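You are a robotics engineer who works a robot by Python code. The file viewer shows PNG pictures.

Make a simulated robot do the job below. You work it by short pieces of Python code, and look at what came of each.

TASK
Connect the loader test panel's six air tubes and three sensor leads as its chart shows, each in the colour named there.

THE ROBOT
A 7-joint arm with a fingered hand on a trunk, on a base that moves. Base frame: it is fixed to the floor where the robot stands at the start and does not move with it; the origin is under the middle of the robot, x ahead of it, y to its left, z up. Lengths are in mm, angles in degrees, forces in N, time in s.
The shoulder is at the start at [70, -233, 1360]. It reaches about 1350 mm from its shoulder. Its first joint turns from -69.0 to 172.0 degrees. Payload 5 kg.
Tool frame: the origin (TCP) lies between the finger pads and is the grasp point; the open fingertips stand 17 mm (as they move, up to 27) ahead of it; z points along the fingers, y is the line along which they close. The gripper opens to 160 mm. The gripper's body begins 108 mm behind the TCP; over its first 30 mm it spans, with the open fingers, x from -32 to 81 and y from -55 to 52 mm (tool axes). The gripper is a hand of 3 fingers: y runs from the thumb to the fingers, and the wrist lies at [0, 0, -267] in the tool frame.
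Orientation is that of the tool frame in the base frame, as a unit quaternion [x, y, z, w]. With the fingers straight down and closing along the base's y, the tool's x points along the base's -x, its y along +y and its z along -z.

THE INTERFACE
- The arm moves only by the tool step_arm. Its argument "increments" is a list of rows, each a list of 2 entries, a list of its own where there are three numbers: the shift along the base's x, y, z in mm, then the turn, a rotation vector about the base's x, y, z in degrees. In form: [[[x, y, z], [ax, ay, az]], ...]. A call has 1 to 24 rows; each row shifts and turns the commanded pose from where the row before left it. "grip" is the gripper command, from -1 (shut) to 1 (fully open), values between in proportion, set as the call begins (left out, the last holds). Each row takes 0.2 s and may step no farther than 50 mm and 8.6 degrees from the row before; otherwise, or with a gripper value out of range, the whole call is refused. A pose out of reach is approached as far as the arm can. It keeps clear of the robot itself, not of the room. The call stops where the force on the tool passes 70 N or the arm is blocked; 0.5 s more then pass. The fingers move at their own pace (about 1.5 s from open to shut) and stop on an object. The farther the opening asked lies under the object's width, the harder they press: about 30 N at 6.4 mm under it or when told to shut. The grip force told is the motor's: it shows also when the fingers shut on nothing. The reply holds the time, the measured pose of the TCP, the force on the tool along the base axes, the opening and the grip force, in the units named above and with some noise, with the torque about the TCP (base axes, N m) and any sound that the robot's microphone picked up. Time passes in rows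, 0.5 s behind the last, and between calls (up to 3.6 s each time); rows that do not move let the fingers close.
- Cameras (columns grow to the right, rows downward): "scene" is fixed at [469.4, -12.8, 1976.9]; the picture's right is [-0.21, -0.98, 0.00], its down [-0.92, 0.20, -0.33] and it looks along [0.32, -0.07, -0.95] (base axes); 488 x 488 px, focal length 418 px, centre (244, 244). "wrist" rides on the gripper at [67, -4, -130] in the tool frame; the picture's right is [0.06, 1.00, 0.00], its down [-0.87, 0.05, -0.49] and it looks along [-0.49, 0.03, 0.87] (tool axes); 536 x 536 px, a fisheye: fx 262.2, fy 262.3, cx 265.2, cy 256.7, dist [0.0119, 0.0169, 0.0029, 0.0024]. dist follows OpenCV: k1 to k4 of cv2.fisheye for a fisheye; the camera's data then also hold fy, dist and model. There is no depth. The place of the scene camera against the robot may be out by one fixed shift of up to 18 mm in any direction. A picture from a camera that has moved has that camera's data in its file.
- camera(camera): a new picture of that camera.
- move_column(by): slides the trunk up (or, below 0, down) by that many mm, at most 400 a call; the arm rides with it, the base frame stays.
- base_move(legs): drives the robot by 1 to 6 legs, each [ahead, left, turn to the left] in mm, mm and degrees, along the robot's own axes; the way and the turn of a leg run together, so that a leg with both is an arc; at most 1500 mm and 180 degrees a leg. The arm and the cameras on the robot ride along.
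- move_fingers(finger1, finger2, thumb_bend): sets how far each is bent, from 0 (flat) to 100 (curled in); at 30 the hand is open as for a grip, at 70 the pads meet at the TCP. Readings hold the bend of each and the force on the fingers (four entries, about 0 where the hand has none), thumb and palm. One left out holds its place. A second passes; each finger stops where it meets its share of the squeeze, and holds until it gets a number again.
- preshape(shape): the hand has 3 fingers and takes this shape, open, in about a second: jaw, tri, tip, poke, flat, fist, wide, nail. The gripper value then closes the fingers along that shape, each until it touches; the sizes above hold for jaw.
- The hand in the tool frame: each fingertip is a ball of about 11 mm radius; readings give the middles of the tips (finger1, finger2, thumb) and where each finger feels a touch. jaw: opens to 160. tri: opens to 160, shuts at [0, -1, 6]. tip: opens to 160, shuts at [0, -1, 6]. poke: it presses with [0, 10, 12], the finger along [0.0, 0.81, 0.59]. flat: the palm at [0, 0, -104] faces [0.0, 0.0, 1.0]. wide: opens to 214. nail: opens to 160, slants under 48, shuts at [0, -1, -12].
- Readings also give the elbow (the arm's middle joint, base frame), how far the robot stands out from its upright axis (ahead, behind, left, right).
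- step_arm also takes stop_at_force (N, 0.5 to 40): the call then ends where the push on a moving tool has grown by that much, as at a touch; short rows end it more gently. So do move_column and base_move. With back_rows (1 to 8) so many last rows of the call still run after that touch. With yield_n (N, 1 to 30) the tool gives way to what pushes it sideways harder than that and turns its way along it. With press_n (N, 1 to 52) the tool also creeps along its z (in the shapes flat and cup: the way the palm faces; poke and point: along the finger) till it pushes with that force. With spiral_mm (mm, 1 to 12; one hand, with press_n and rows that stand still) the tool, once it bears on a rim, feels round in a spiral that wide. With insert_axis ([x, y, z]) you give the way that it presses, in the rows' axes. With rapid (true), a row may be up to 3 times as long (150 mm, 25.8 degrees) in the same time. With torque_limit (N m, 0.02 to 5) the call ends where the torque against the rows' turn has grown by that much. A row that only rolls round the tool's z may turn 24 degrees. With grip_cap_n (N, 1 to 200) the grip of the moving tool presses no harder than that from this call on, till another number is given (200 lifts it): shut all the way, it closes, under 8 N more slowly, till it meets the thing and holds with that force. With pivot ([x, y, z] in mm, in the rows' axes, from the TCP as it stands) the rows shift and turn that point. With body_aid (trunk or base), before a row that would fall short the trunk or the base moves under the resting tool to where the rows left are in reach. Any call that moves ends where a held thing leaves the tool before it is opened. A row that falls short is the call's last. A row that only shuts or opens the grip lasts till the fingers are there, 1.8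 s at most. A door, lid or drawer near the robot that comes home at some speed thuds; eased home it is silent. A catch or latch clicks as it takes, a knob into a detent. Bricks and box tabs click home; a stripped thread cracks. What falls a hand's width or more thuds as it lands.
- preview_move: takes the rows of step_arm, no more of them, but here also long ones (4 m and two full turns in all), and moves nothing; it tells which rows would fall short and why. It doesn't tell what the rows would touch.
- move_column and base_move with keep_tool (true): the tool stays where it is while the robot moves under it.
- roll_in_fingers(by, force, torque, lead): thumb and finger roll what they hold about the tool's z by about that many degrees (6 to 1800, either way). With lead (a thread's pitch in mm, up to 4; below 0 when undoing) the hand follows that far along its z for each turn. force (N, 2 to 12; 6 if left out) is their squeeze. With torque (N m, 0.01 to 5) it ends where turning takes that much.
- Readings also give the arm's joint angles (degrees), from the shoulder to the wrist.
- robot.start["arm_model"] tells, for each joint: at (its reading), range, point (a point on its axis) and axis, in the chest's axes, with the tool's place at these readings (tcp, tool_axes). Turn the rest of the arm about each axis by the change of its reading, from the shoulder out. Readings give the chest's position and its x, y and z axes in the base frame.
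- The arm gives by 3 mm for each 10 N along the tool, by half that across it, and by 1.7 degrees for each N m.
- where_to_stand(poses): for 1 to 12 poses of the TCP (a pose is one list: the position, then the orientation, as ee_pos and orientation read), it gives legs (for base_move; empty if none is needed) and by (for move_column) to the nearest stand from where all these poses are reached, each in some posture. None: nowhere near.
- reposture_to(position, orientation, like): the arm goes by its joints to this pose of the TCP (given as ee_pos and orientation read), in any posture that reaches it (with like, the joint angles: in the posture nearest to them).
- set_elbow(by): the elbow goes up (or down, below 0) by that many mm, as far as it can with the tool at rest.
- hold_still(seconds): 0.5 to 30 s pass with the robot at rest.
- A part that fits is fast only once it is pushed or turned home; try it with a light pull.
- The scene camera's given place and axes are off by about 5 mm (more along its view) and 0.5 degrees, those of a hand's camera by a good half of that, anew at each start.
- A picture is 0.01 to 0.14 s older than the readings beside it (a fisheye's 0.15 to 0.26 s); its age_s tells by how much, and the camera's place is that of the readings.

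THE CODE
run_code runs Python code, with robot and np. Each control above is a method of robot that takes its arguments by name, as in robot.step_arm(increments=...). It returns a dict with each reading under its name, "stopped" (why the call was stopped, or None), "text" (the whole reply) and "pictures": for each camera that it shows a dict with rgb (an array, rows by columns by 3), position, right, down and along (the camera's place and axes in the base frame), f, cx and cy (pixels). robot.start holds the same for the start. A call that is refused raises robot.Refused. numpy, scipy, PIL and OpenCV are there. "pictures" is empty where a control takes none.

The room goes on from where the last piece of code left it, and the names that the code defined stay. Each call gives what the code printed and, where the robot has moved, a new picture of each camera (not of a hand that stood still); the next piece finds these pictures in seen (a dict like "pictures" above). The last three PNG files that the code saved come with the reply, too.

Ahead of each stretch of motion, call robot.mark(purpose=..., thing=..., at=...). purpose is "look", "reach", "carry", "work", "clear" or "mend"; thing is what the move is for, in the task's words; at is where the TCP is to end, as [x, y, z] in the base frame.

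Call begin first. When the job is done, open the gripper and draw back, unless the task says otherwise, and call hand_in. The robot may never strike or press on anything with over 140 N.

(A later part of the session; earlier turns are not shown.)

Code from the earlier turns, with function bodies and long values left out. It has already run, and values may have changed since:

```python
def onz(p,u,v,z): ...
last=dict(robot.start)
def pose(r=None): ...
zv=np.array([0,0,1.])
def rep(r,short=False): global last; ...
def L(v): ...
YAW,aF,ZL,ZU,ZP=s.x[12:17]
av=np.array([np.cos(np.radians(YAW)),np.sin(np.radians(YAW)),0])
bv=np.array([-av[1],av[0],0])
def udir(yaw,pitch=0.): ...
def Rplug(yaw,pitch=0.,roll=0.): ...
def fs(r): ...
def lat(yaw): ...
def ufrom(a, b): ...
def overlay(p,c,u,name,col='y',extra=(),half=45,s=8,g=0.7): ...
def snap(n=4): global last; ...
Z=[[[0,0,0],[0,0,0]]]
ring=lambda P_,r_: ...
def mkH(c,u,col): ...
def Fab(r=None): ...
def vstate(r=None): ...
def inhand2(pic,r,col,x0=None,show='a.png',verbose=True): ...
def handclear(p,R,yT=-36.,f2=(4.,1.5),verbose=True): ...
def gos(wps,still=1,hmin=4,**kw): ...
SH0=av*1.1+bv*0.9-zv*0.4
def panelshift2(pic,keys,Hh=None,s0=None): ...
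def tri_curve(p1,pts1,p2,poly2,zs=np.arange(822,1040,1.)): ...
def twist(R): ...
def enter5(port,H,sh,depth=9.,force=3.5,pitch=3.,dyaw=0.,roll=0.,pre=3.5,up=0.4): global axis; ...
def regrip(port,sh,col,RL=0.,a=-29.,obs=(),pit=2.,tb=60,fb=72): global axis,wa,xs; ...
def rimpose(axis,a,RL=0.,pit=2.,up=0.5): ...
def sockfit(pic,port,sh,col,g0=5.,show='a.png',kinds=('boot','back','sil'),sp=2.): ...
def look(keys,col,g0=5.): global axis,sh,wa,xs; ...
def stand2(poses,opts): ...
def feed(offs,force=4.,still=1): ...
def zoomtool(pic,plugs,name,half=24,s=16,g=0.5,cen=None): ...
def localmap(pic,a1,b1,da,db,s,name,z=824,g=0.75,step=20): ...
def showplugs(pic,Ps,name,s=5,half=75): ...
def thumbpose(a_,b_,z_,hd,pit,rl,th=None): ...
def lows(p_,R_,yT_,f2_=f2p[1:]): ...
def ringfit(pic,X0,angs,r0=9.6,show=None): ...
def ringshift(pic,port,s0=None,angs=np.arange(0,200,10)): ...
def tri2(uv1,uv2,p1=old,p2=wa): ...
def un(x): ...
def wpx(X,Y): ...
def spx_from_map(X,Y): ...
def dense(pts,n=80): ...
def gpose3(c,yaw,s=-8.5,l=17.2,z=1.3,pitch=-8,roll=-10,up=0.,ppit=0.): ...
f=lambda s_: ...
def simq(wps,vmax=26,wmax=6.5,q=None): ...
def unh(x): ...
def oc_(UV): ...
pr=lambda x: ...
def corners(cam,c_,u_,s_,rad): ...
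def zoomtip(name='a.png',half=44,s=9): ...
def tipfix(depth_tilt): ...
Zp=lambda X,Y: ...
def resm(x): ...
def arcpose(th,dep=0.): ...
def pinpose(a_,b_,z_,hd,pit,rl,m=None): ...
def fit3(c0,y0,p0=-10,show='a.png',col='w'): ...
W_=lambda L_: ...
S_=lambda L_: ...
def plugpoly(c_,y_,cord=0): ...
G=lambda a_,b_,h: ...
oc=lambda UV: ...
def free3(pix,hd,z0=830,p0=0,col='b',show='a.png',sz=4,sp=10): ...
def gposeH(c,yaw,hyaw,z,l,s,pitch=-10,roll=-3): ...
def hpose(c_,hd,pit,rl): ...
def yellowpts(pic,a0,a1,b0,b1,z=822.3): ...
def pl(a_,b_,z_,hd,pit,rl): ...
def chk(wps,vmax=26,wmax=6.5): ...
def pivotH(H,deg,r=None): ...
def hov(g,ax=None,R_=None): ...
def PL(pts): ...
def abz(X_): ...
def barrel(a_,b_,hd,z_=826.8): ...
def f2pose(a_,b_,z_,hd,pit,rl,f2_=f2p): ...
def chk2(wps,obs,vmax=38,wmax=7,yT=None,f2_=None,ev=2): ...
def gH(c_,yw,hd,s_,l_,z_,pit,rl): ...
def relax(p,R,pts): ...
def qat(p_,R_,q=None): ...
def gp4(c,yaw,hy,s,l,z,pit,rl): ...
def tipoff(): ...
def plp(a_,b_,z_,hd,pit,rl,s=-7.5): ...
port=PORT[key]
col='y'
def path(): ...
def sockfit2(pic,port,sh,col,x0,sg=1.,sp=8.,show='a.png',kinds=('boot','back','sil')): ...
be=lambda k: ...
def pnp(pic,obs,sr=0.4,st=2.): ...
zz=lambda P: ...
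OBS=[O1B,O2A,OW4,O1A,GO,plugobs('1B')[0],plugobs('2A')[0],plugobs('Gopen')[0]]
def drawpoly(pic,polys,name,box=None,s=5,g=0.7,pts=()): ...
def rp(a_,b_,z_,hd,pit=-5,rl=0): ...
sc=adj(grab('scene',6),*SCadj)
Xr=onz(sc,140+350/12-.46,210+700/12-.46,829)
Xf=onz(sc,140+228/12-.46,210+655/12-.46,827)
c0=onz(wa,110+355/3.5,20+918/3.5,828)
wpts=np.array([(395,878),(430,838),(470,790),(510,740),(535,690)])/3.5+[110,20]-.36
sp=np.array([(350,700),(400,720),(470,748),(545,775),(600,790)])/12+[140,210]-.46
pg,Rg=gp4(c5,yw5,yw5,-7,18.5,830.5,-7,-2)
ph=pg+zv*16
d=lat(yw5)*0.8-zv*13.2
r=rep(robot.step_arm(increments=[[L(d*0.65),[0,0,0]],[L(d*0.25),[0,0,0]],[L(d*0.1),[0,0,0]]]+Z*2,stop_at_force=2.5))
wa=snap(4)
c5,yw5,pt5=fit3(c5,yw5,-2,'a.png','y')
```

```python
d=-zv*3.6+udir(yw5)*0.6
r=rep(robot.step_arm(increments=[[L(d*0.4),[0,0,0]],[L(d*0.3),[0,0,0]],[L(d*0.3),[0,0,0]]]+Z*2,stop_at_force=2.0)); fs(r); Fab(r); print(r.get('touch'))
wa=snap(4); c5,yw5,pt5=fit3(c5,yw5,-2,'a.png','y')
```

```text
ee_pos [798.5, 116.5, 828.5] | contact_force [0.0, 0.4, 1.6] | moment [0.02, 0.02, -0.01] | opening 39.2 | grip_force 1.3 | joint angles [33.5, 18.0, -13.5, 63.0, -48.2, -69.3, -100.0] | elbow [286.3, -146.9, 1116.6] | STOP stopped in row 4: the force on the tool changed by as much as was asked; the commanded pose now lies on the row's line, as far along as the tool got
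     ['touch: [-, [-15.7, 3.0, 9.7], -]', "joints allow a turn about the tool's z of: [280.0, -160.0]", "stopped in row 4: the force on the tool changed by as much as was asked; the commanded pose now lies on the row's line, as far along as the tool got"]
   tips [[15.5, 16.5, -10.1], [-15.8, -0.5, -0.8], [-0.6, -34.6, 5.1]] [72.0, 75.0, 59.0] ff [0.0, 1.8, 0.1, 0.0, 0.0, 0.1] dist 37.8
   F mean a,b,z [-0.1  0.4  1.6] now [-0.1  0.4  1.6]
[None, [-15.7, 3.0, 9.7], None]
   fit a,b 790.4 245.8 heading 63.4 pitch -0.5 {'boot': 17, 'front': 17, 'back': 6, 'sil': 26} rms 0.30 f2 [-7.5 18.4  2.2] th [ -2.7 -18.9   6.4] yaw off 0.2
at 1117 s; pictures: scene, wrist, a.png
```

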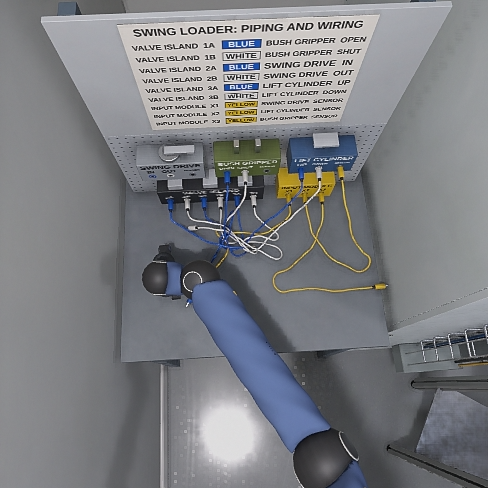

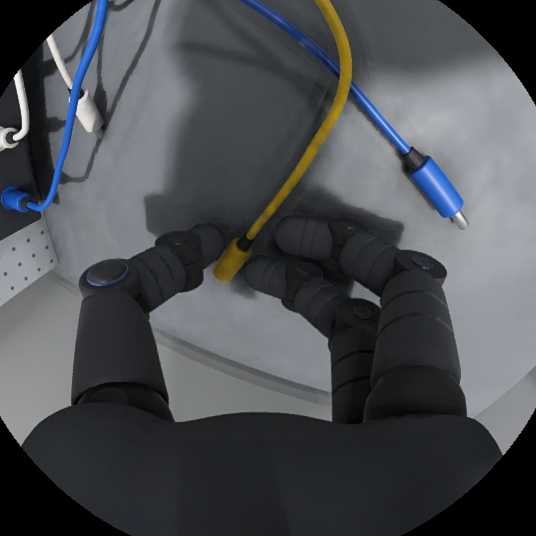

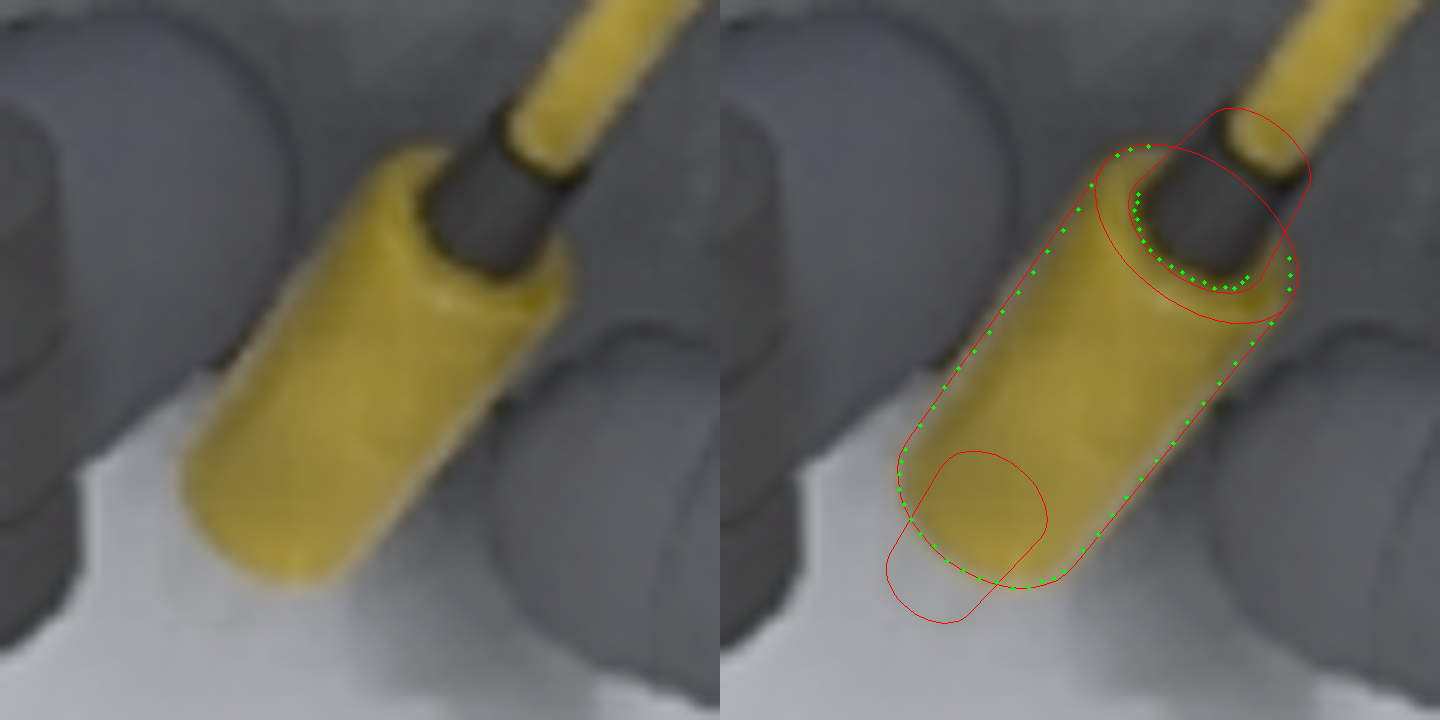

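```python
r=rep(robot.move_fingers(thumb_bend=63,finger2=76.3)); fs(r); Fab(r); vstate(); print(r.get('touch'))
```

```text
ee_pos [798.6, 116.4, 829.0] | contact_force [0.2, 1.0, 3.2] | moment [0.0, -0.07, 0.02] | opening 30.9 | grip_force 11.4 | joint angles [33.5, 18.1, -13.7, 63.2, -48.0, -69.3, -100.0] | elbow [289.1, -145.1, 1118.0]  
     ['mean force: [0.53, 0.48, 2.71]', 'touch: [-, [-10.6, -6.4, 3.9], [-3.5, -16.6, 6.4]]']
   tips [[15.5, 16.5, -10.1], [-15.8, -0.5, -0.8], [0.5, -25.3, 3.4]] [72.0, 75.0, 63.0] ff [0.1, 11.5, 0.1, 0.0, 11.6, 0.1] dist 30.0
   F mean a,b,z [0.5 0.6 2.7] now [0.1 1.  3.2]
   dist 30.0  f2 touch offset [ 5.2 -5.9  4.7] 9.2  thumb offset [-4.   8.7  3. ]
[None, [-10.6, -6.4, 3.9], [-3.5, -16.6, 6.4]]
at 1118 s; pictures: scene, wrist
```

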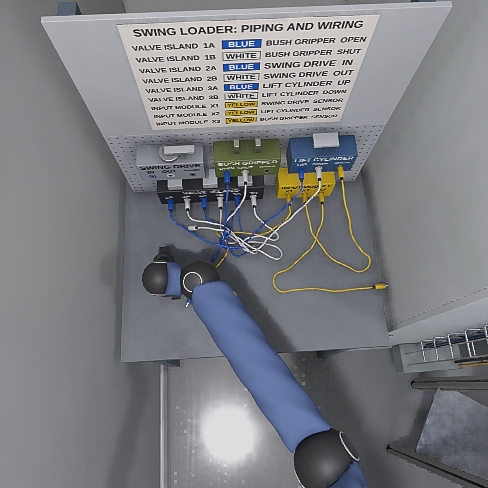

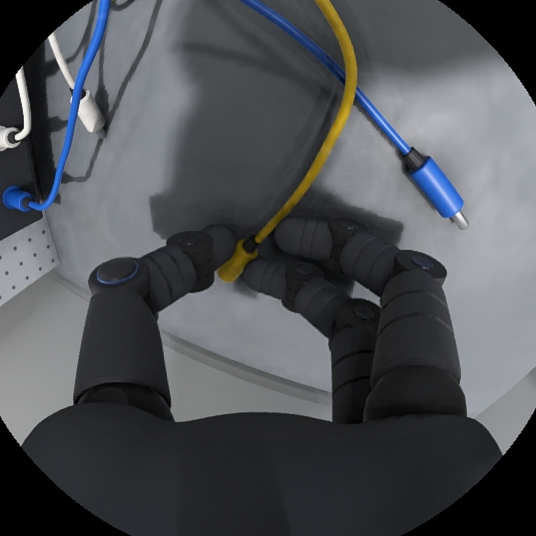

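```python
r=rep(robot.move_fingers(thumb_bend=65.5,finger2=78)); fs(r); Fab(r); vstate(); print(r.get('touch'))
```

```text
ee_pos [798.6, 116.3, 828.2] | contact_force [0.6, 0.0, 1.5] | moment [-0.03, -0.08, 0.02] | opening 29.3 | grip_force 14.6 | joint angles [33.4, 18.2, -13.8, 63.2, -47.9, -69.2, -100.0] | elbow [289.1, -145.1, 1118.0]  
     ['mean force: [0.7, -0.26, 4.99]', 'touch: [-, [-10.1, -4.2, 3.4], [-3.4, -16.6, 6.0]]']
   tips [[15.5, 16.5, -10.1], [-15.6, 2.2, -2.7], [0.0, -22.9, 3.3]] [72.0, 75.0, 63.0] ff [0.3, 14.0, 0.0, 0.1, 14.8, 0.0] dist 30.2
   F mean a,b,z [ 0.7 -0.2  5. ] now [0.6 0.1 1.5]
   dist 30.2  f2 touch offset [ 5.5 -6.4  6.1] 10.4  thumb offset [-3.4  6.3  2.7]
[None, [-10.1, -4.2, 3.4], [-3.4, -16.6, 6.0]]
at 1119 s; pictures: scene, wrist
```

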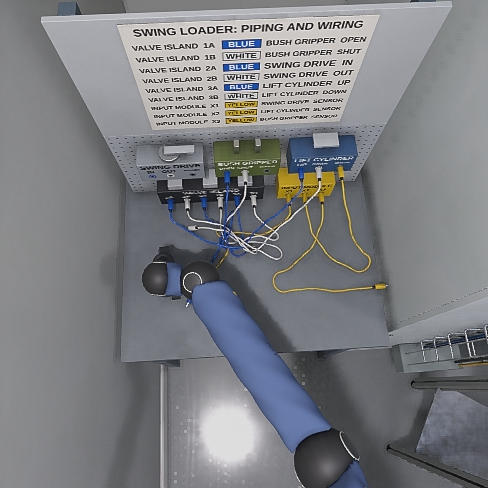

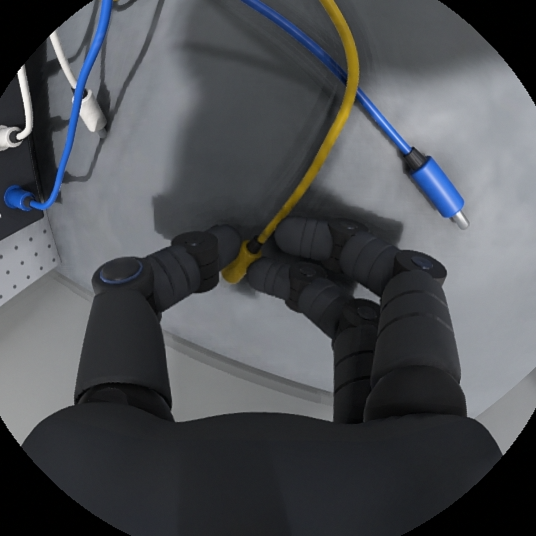

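```python
r=rep(robot.step_arm(increments=[[[0,0,3],[0,0,0]],[[0,0,5],[0,0,0]]]+Z*3)); fs(r); Fab(r); vstate(); print(r.get('touch'))
wa=snap(5); c_,u_,xh=inhand2(wa,last,'y'); H=mkH(c_,u_,'y')
p,R=pose(); uw=R@u_; print('heading %.1f pitch %.1f'%(np.degrees(np.arctan2(uw@bv,uw@av)),np.degrees(np.arcsin(uw[2]))))
```

```text
ee_pos [798.1, 115.6, 835.4] | contact_force [-0.2, 0.0, 0.1] | moment [0.02, -0.04, 0.0] | opening 29.3 | grip_force 15.1 | joint angles [33.6, 17.8, -12.8, 63.6, -49.2, -70.2, -99.5] | elbow [289.3, -144.1, 1117.1]  
     ['mean force: [-0.04, 0.11, 0.1]', 'touch: [-, [-10.8, -4.9, 1.9], [-3.5, -16.0, 4.3]]', "joints allow a turn about the tool's z of: [290.0, -160.0]"]
   tips [[15.5, 16.5, -10.1], [-15.6, 1.0, -2.9], [0.0, -22.9, 3.3]] [72.0, 75.0, 63.0] ff [0.0, 15.4, 0.0, 0.1, 14.1, 0.0] dist 29.2
   F mean a,b,z [-0.1  0.1  0.1] now [-0.2 -0.   0.1]
   dist 29.2  f2 touch offset [ 4.8 -5.9  4.8] 9.0  thumb offset [-3.5  6.9  1. ]
[None, [-10.8, -4.9, 1.9], [-3.5, -16.0, 4.3]]
inhand c [-14.17 -13.11   7.21] phi,tilt [31.32 12.98] sd [0.61 0.11 0.94 0.35 0.67] dT 15.9 d2 15.3 dM 2.7 s_T -21.5 s_2 -22.0 tip [-34.82 -25.68  12.78] {'boot': 17, 'front': 16, 'back': 6, 'sil': 5} rms 0.18
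heading 61.6 pitch -1.0
at 1121 s; pictures: scene, wrist, a.png
```

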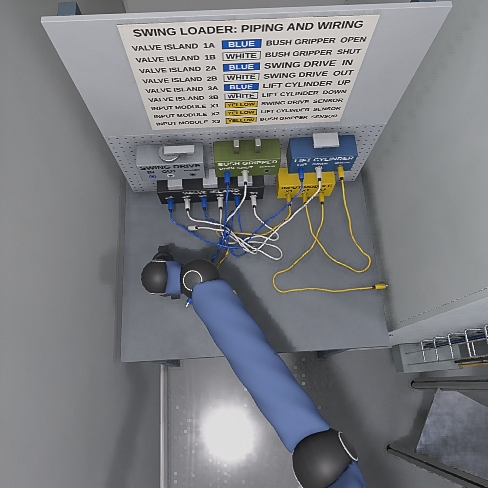

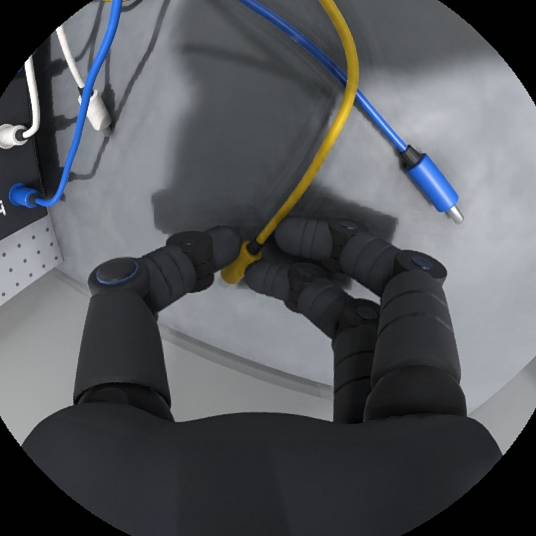

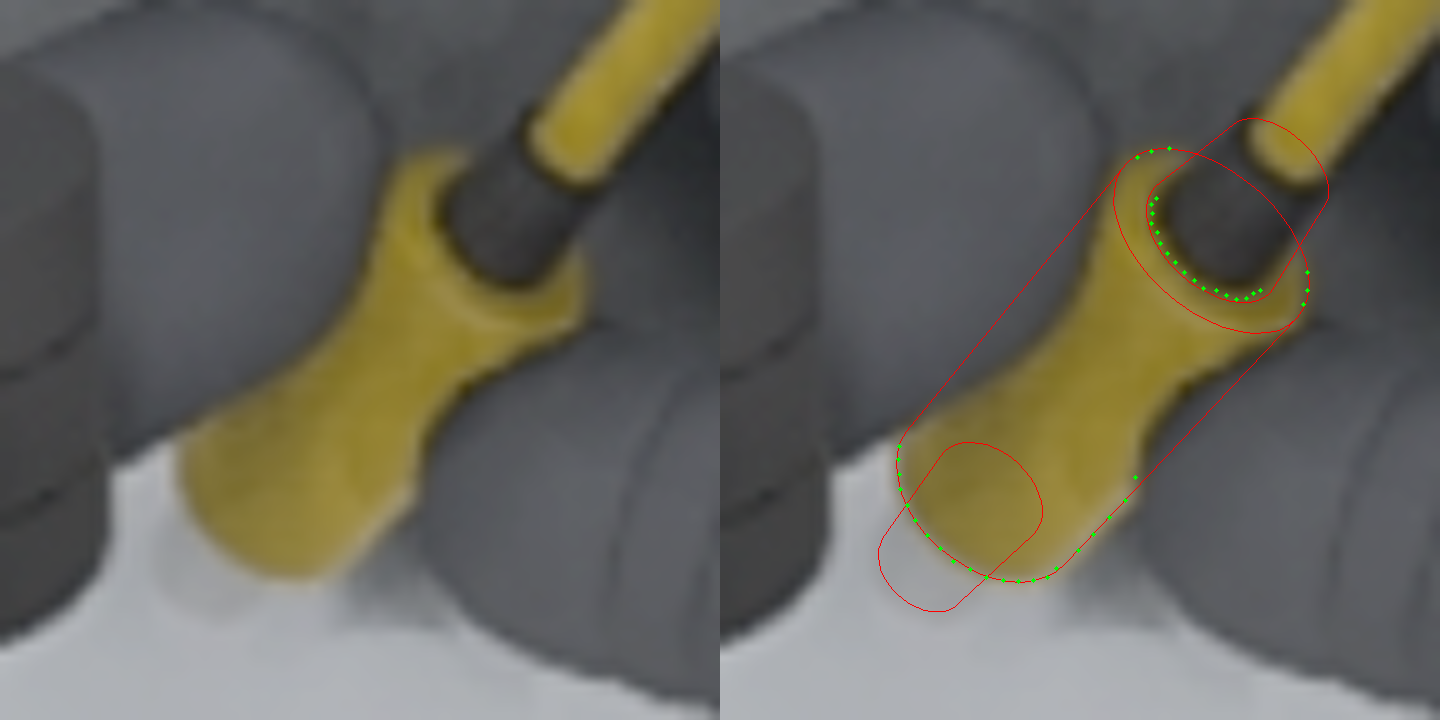

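```python
R2=Rplug(YAW,0,22)@H['F'].T
wps=[plp(797,232,862,58,6,2),plp(820,205,915,45,14,12),plp(868,168,985,20,13,22),hov(48)[0:2],hov(24)]
wps[3]=(wps[3][0]-zv*5+bv*4,Rplug(YAW+4,3,22)@H['F'].T)
chk2(wps,OBS,vmax=26,wmax=6,ev=2)
```

```text
0 [773. 232. 835.] q [  34.   18.  -13.   63.  -49.  -69. -100.] hc 85.3 [107.1, 138.1, 108.6, 77.4, 114.6, 126.1, 151.8, 217.5]
2 [786. 224. 861.] q [ 32.  17.  -6.  65. -52. -67. -98.] hc 110.2 [93.6, 122.9, 99.4, 68.7, 101.0, 114.1, 136.0, 196.6]
4 [800. 208. 895.] q [ 32.  16.   4.  67. -57. -67. -92.] hc 115.4 [86.8, 110.5, 92.2, 57.5, 93.5, 110.6, 123.8, 161.0]
6 [816. 192. 928.] q [ 32.  14.  12.  68. -60. -69. -86.] hc 103.4 [78.9, 103.0, 86.4, 61.3, 78.1, 106.1, 119.9, 123.6]
8 [838. 178. 962.] q [ 35.  12.  18.  68. -60. -73. -79.] hc 84.8 [79.7, 100.6, 89.9, 84.6, 59.4, 105.5, 112.3, 88.4]
10 [858. 164. 990.] q [ 37.  11.  22.  68. -59. -78. -73.] hc 71.0 [88.5, 109.9, 99.3, 112.2, 45.0, 115.8, 116.0, 63.6]
12 [ 872.  153. 1013.] q [ 41.  10.  24.  65. -56. -86. -68.] hc 61.8 [104.1, 124.1, 110.6, 137.1, 43.8, 132.1, 128.0, 53.4]
14 [ 897.  145. 1026.] q [ 46.  11.  23.  58. -51. -89. -65.] hc 40.5 [114.9, 132.8, 122.0, 154.7, 40.2, 138.4, 130.5, 40.5]
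15 [ 906.  144. 1027.] q [ 47.  12.  22.  56. -49. -89. -65.] hc 31.8 [117.4, 132.4, 125.6, 158.6, 37.9, 138.3, 129.5, 36.4]
at 1121 s; pictures: none, as the robot has not moved
```

```python
robot.mark(purpose='carry',thing='yellow lead plug to SWING DRIVE SENSOR',at=L(wps[-1][0]))
r=gos(wps,still=3,vmax=26,wmax=6); fs(r); Fab(r); vstate(); print(r.get('touch'))
wa=snap(6); c_,u_,xh=inhand2(wa,last,'y',xh); H=mkH(c_,u_,'y')
sh=panelshift2(wa,['SS','Sout','Sin'],Hh=H,s0=SH0); axis=port+sh; tipoff()
```

```text
sim end q [ 47.  12.  22.  56. -49. -89. -65.] min margin 23 min clear 65 rows 15
   hand clear start 85 min 32 end 32
ee_pos [915.5, 9.0, 1029.1] | contact_force [0.0, 0.1, 0.3] | moment [-0.01, -0.01, -0.05] | opening 29.3 | grip_force 16.1 | joint angles [46.8, 11.6, 22.2, 57.4, -50.5, -90.0, -63.7] | elbow [362.6, -74.6, 1197.6]  
     ['mean force: [0.02, -0.34, -0.07]', 'touch: [-, [-11.7, -3.8, 1.9], [-4.4, -15.7, 3.9]]', "joints allow a turn about the tool's z of: [360.0, -160.0]"]
   tips [[15.5, 16.5, -10.1], [-15.5, 0.6, -4.3], [0.0, -22.9, 3.3]] [72.0, 75.0, 63.0] ff [0.1, 17.2, 0.1, 0.1, 14.6, 0.1] dist 29.2
   F mean a,b,z [ 0.1 -0.3 -0.1] now [-0.   0.1  0.3]
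   dist 29.2  f2 touch offset [ 3.8 -4.4  6.2] 8.5  thumb offset [-4.4  7.2  0.6]
[None, [-11.7, -3.8, 1.9], [-4.4, -15.7, 3.9]]
inhand c [-13.69 -13.26   6.41] phi,tilt [30.11 12.17] sd [1.1  0.16 1.64 0.53 1.06] dT 15.3 d2 15.9 dM 2.0 s_T -21.3 s_2 -21.3 tip [-34.67 -25.43  11.63] {'boot': 11, 'front': 16, 'back': 2, 'sil': 6} rms 0.27
      SS [ 1.2 -1.8] cost 0.05 vis 0.82
      Sout [ 2.2 -1.7] cost 0.01 vis 1.00
      Sin [ 3. -2.] cost 0.02 vis 1.00
   panel shift a,b,z [-1.   1.5 -0.7] cost 3.3
   tip rel. axis a,b,z [-23.7  -0.7   2.2] yaw 1.2 pitch 1.1 KN 35.6
at 1125 s; pictures: scene, wrist, a.png
```

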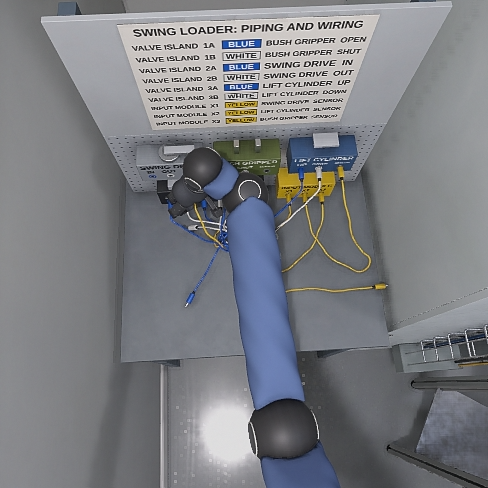

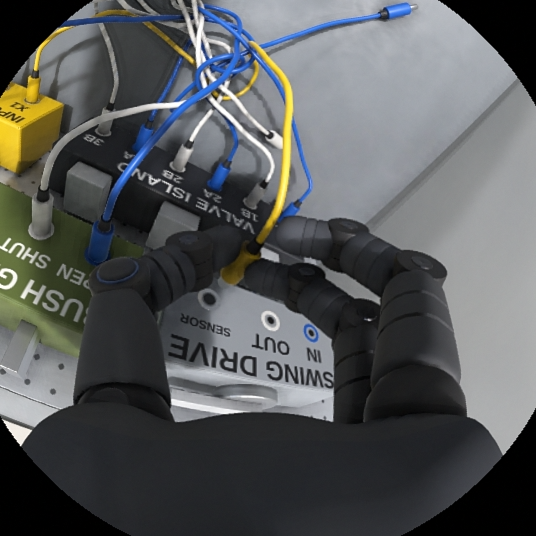

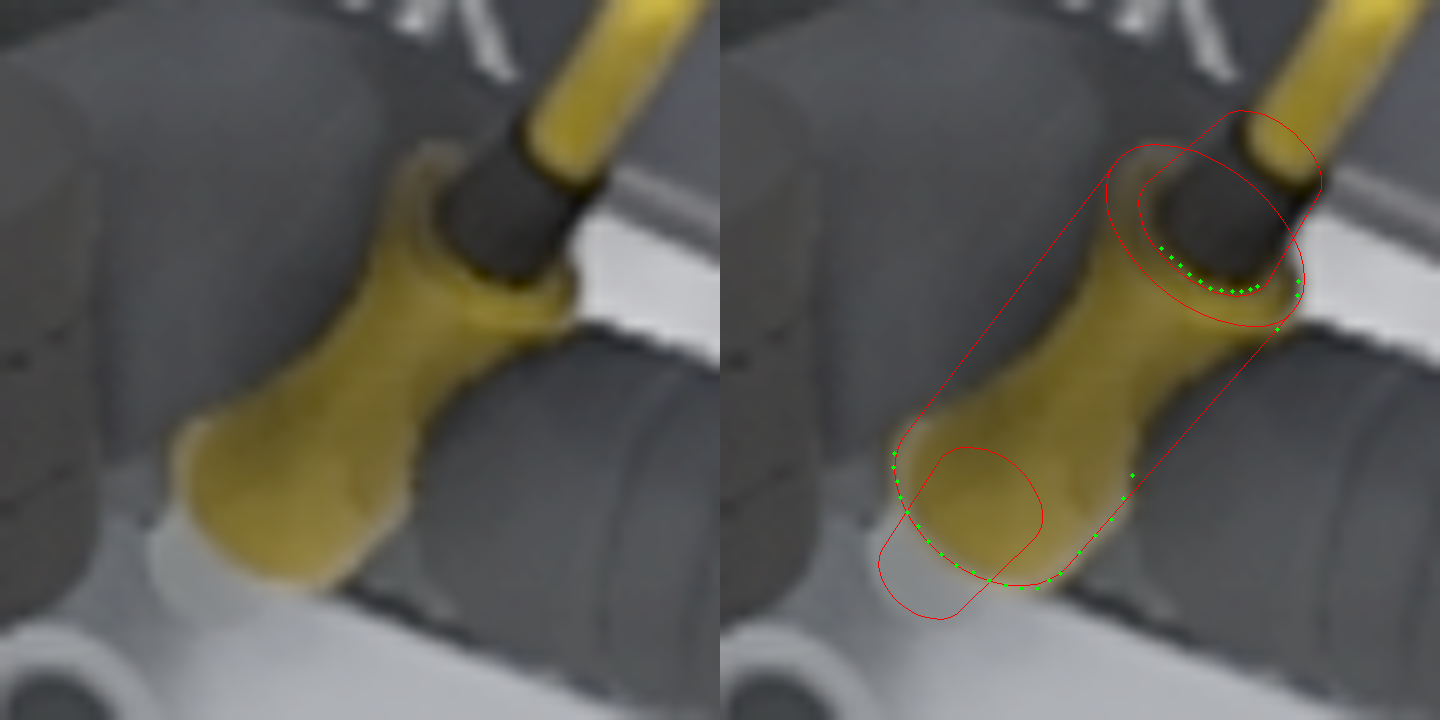

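```python
H=mkH(np.array([-13.95,-13.18,6.85]),ufrom(30.9,12.7),'y'); R2=Rplug(YAW,0,22)@H['F'].T
pg,_=hov(4,axis); r=gos([(pg,R2)],still=3,vmax=12); fs(r); Fab(r); vstate()
wa=snap(6); c_,u_,xh=inhand2(wa,last,'y',xh)
sh=panelshift2(wa,['SS','Sout','Sin'],Hh=H,s0=sh); axis=port+sh; tipoff()
p,R=pose(); overlay(wa,p+R@H['c'],R@H['u'],'b.png','y',extra=[ring(axis,9.6),ring(axis,4.3)])
```

```text
sim end q [ 49.  14.  19.  51. -48. -86. -65.] min margin 26 min clear 46 rows 4
   hand clear start 33 min 14 end 14
ee_pos [937.3, 5.5, 1026.8] | contact_force [0.1, 0.1, 0.2] | moment [-0.02, 0.01, -0.01] | opening 29.3 | grip_force 16.2 | joint angles [49.1, 13.5, 19.9, 52.1, -48.3, -87.1, -64.2] | elbow [380.9, -82.8, 1217.4]  
     ['mean force: [-0.32, -0.03, -0.21]', 'touch: [-, [-11.6, -3.8, 2.0], [-4.2, -15.6, 4.1]]', "joints allow a turn about the tool's z of: [360.0, -160.0]"]
   tips [[15.5, 16.5, -10.1], [-15.5, 0.6, -4.3], [0.0, -22.9, 3.3]] [72.0, 75.0, 63.0] ff [0.0, 17.0, 0.1, 0.0, 14.5, 0.0] dist 29.2
   F mean a,b,z [-0.3 -0.1 -0.2] now [0.1 0.1 0.2]
   dist 29.2  f2 touch offset [ 3.9 -4.4  6.3] 8.6  thumb offset [-4.2  7.3  0.8]
inhand c [-13.7  -13.21   6.41] phi,tilt [30.   12.14] sd [1.05 0.16 1.57 0.53 0.99] dT 15.3 d2 15.9 dM 1.9 s_T -21.3 s_2 -21.3 tip [-34.69 -25.33  11.63] {'boot': 11, 'front': 14, 'back': 2, 'sil': 6} rms 0.28
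      Sout [-1.5  1. ] cost 0.01 vis 0.37
   panel shift a,b,z [-0.2  0.8 -0.4] cost 0.6
   tip rel. axis a,b,z [-3.7  0.4 -0.4] yaw -0.2 pitch -0.2 KN 16.0
at 1127 s; pictures: scene, wrist, a.png, b.png
```

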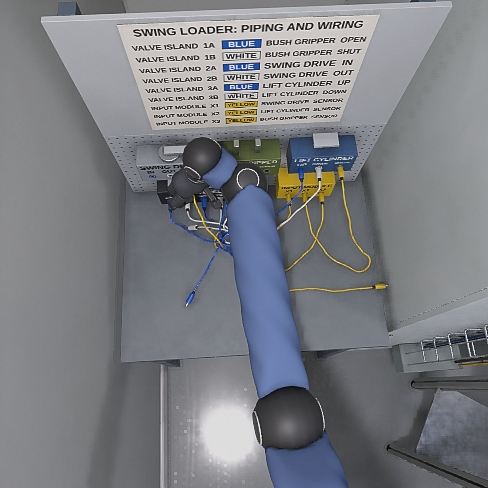

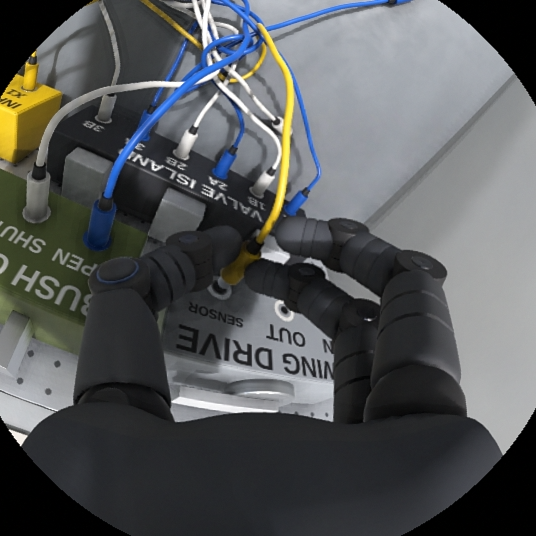

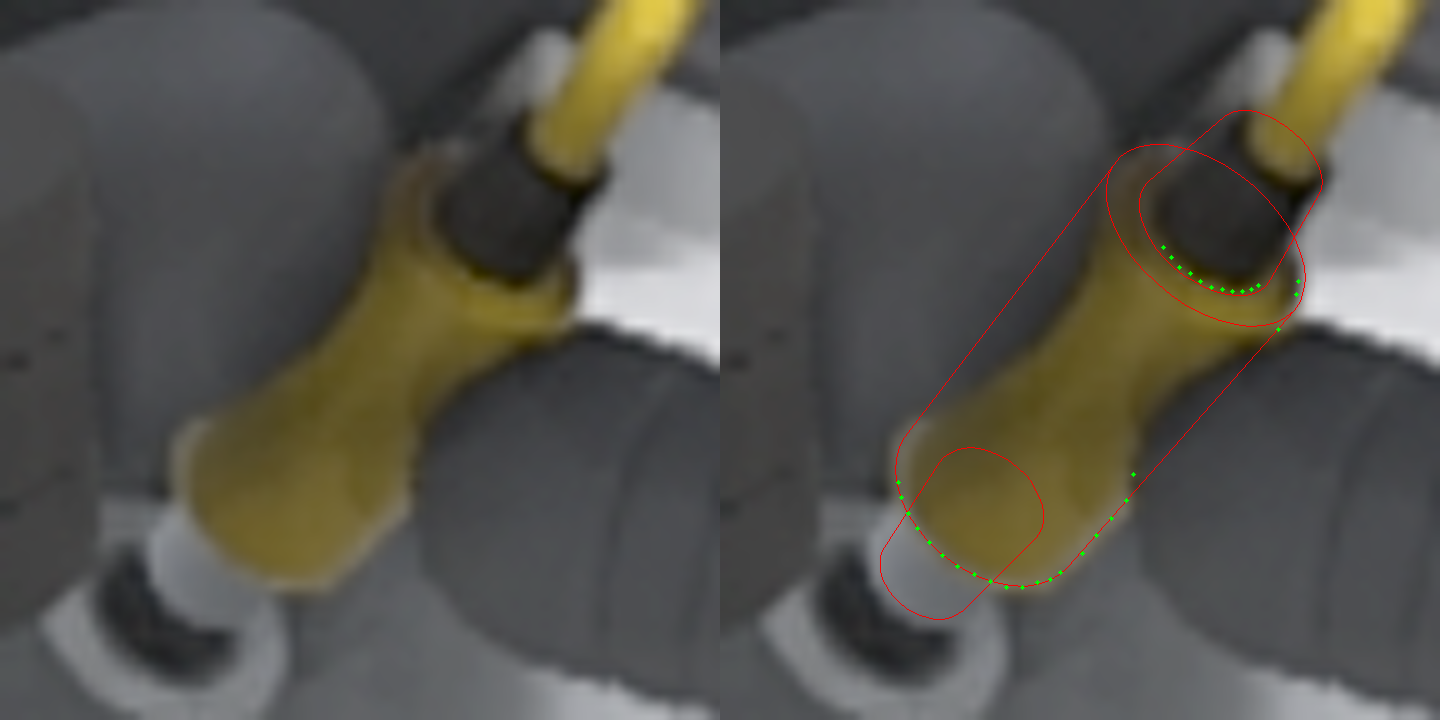

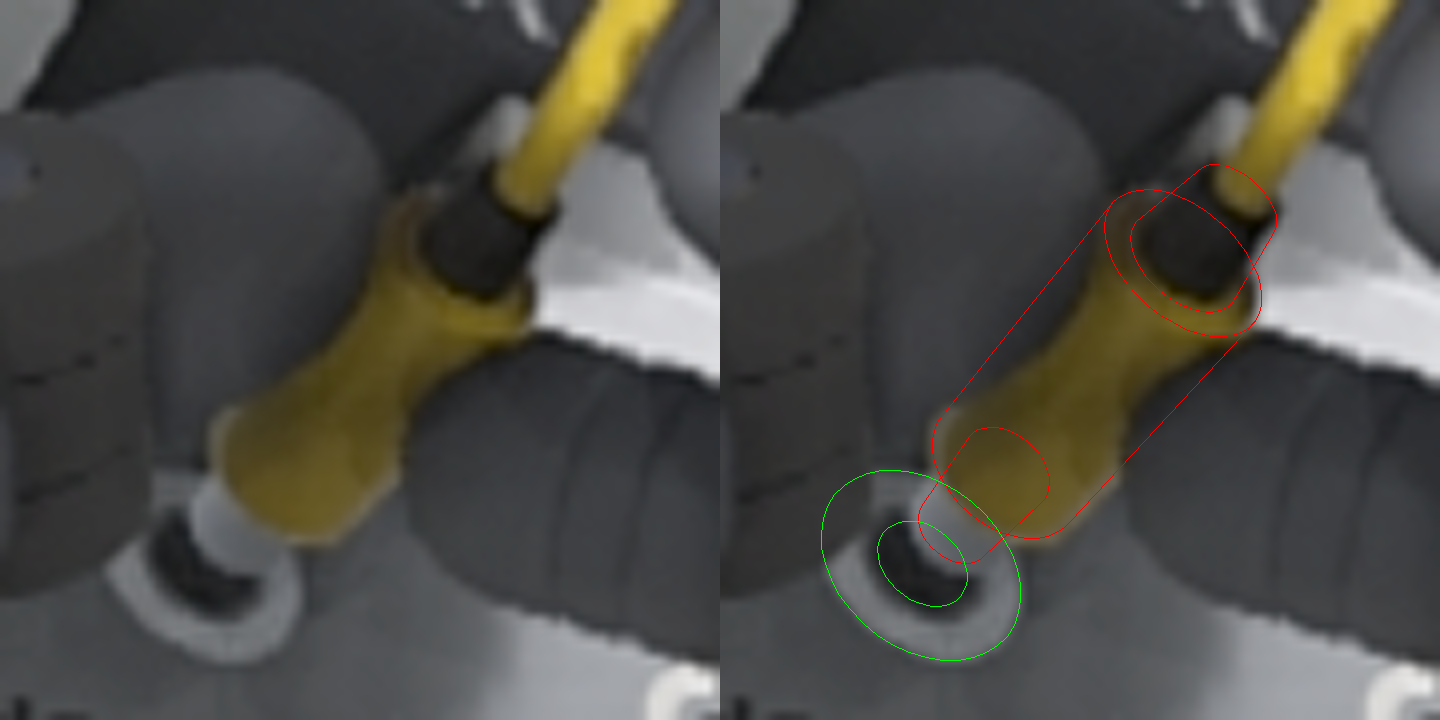

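```python
robot.mark(purpose='work',thing='yellow lead plug into SWING DRIVE SENSOR',at=L(pose()[0]+av*14))
r=feed([(4,-0.2,0.2,0),(8,-0.3,0.3,0),(11,-0.3,0.3,0),(13,-0.3,0.3,0)],force=4,still=2); print(r.get('touch'))
wa=snap(6); c_,u_,xh=inhand2(wa,last,'y',xh); tipoff()
x,rearw=sockfit2(wa,port,sh,col,[5.5,0,0],sg=3,sp=4,show='b.png')
```

```text
hand clear {'f1': 48.0, 'f2': 13.4, 'th': -0.3, 'body': 30.6}
   link 7.4
ee_pos [946.0, 4.1, 1026.0] | contact_force [1.9, -0.4, -0.2] | moment [0.02, -0.03, 0.01] | opening 29.0 | grip_force 15.6 | joint angles [50.0, 14.4, 18.6, 50.0, -47.5, -85.6, -64.6] | elbow [383.4, -91.5, 1226.8] | STOP stopped in row 4: the force on the tool changed by as much as was asked; the commanded pose now lies on the row's line, as far along as the tool got
     ['touch: [-, [-10.7, -4.0, 3.8], [-3.4, -15.3, 3.7]]', "joints allow a turn about the tool's z of: [360.0, -160.0]", "stopped in row 4: the force on the tool changed by as much as was asked; the commanded pose now lies on the row's line, as far along as the tool got"]
   tips [[15.5, 16.5, -10.1], [-15.5, 0.6, -4.3], [0.0, -22.9, 3.3]] [72.0, 75.0, 63.0] ff [0.0, 17.6, 0.0, 0.1, 14.6, 0.0] dist 29.2
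   F mean a,b,z [ 1.9 -0.1 -0.2] now [ 1.9 -0.1 -0.2]
   dist 29.2  f2 touch offset [ 4.8 -4.6  8.1] 10.5  thumb offset [-3.4  7.6  0.4]
[None, [-10.7, -4.0, 3.8], [-3.4, -15.3, 3.7]]
inhand c [-13.4  -12.53   6.02] phi,tilt [29.08 12.14] sd [0.79 0.15 1.22 0.43 0.82] dT 15.6 d2 15.5 dM 1.0 s_T -20.9 s_2 -20.4 tip [-34.59 -24.31  11.24] {'boot': 16, 'front': 12, 'back': 3, 'sil': 5} rms 0.20
   tip rel. axis a,b,z [ 5.3 -0.4 -1.5] yaw -0.0 pitch -0.2 KN 6.9
   sockfit gap 6.8 yaw 1.2 pitch 1.2 db 0.1 dz -0.0 sd [0.9 0.7 1.5] {'boot': 16, 'front': 0, 'back': 3, 'sil': 5} rms 0.21
at 1129 s; pictures: scene, wrist, a.png, b.png
```

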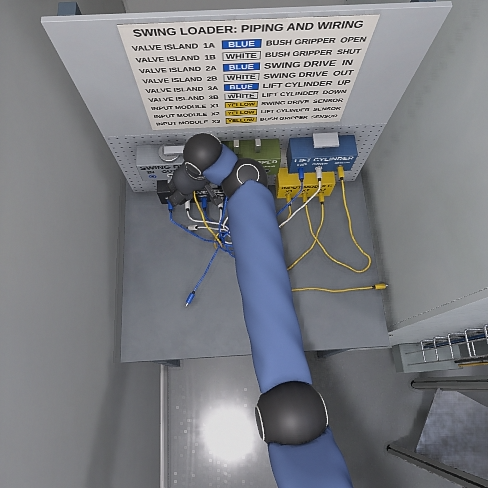

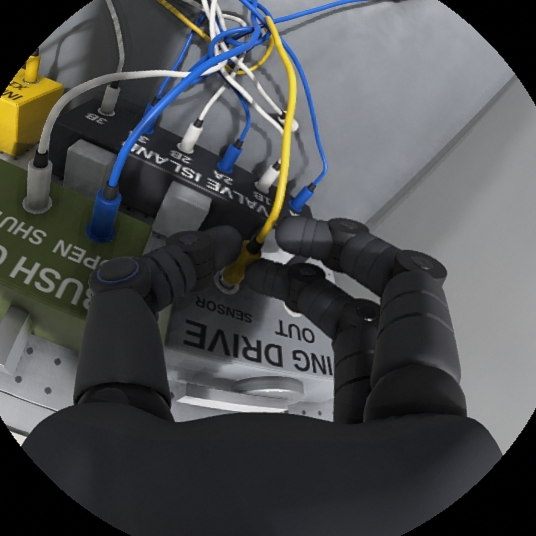

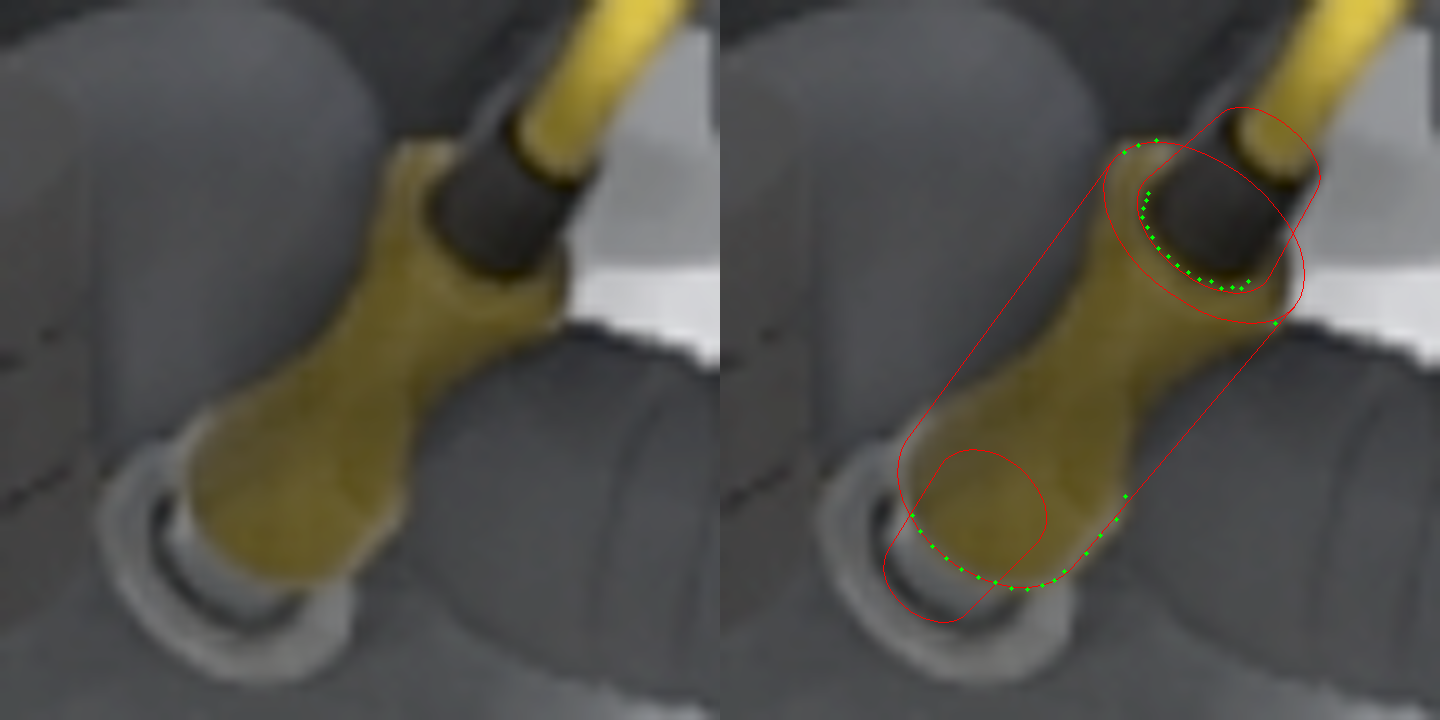

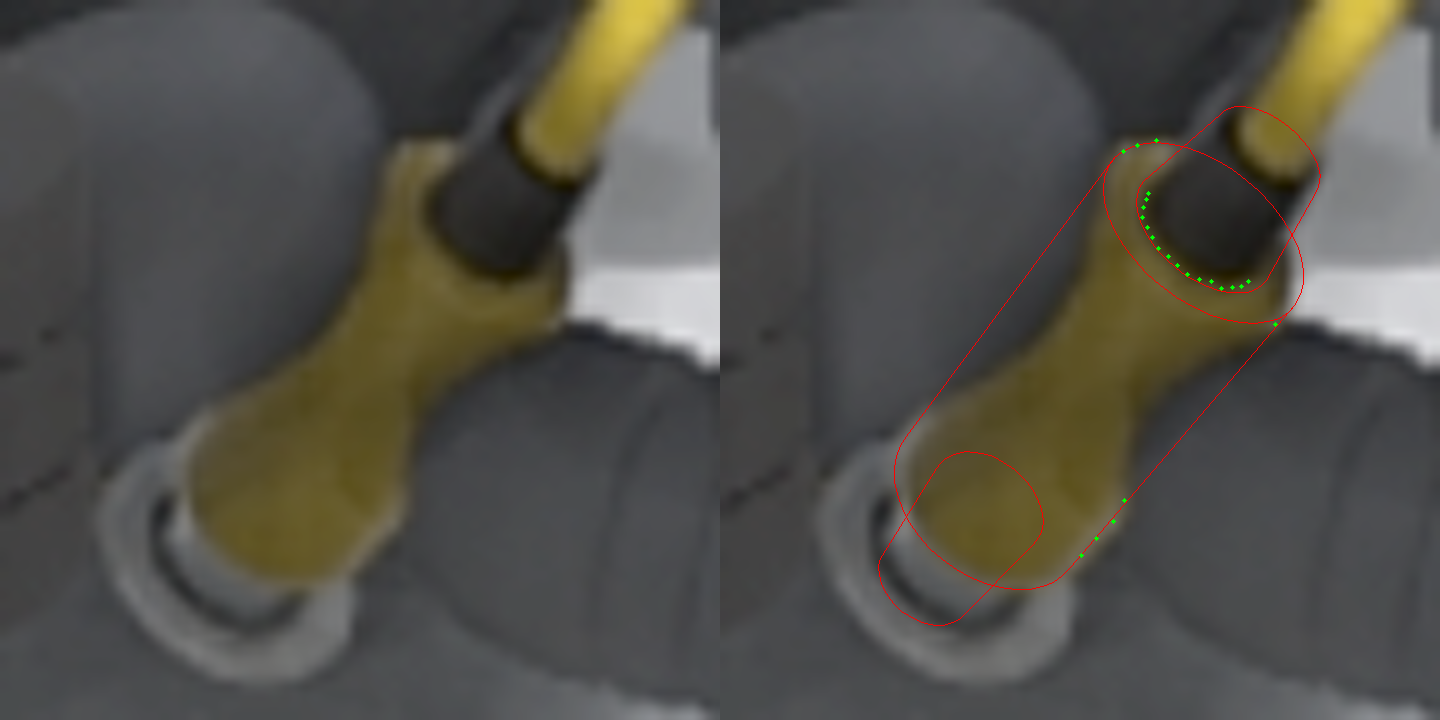

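```python
r=feed([(2.5,0,0,1),(5,0,0,2),(7,0,0,3)],force=13,still=2); print(r.get('touch'))
wa=snap(6); c_,u_,xh=inhand2(wa,last,'y',xh); H=mkH(c_,u_,'y'); tipoff()
s2=ringshift(wa,port,sh)
x,rearw=sockfit2(wa,port,s2,col,[5.5,0,0],sg=3,sp=4,show='b.png')
```

```text
hand clear {'f1': 45.2, 'f2': 10.3, 'th': -1.4, 'body': 31.3}
   link 5.9
ee_pos [951.3, 2.4, 1025.8] | contact_force [-5.3, -2.4, -0.2] | moment [0.04, -0.01, -0.09] | opening 26.3 | grip_force 18.9 | joint angles [48.7, 15.1, 15.9, 51.9, -46.3, -82.7, -64.4] | elbow [379.2, -100.5, 1215.1]  
     ['mean force: [-7.55, -0.54, -0.1]', 'touch: [-, [-9.1, -1.4, 5.9], [-3.8, -11.5, 5.1]]', "joints allow a turn about the tool's z of: [360.0, -210.0]"]
   tips [[15.5, 16.5, -10.1], [-15.0, 2.5, -1.4], [0.4, -19.4, 3.9]] [72.0, 74.0, 65.0] ff [0.0, 18.3, 0.1, 0.1, 20.0, 0.0] dist 27.3
   F mean a,b,z [-7.4 -1.6 -0.1] now [-4.9 -3.2 -0.2]
   dist 27.3  f2 touch offset [ 5.9 -3.9  7.3] 10.2  thumb offset [-4.2  7.9  1.2]
[None, [-9.1, -1.4, 5.9], [-3.8, -11.5, 5.1]]
inhand c [-12.46  -9.86   9.91] phi,tilt [32.17  9.04] sd [0.55 0.14 0.88 0.56 0.78] dT 15.7 d2 15.8 dM 3.3 s_T -20.5 s_2 -20.0 tip [-33.19 -22.9   13.81] {'boot': 17, 'front': 8, 'back': 6, 'sil': 3} rms 0.16
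   tip rel. axis a,b,z [ 8.7  0.  -0.2] yaw -2.1 pitch 6.1 KN 4.1
   ring shift b,z [-0.54  0.81] n 13 rms 0.08
   panel shift a,b,z [ 0.3  0.5 -0.1]
   sockfit gap 2.8 yaw -3.0 pitch 8.4 db 0.0 dz -0.0 sd [0.5 0.7 1.2] {'boot': 17, 'front': 0, 'back': 6, 'sil': 3} rms 0.15
at 1131 s; pictures: scene, wrist, a.png, b.png
```

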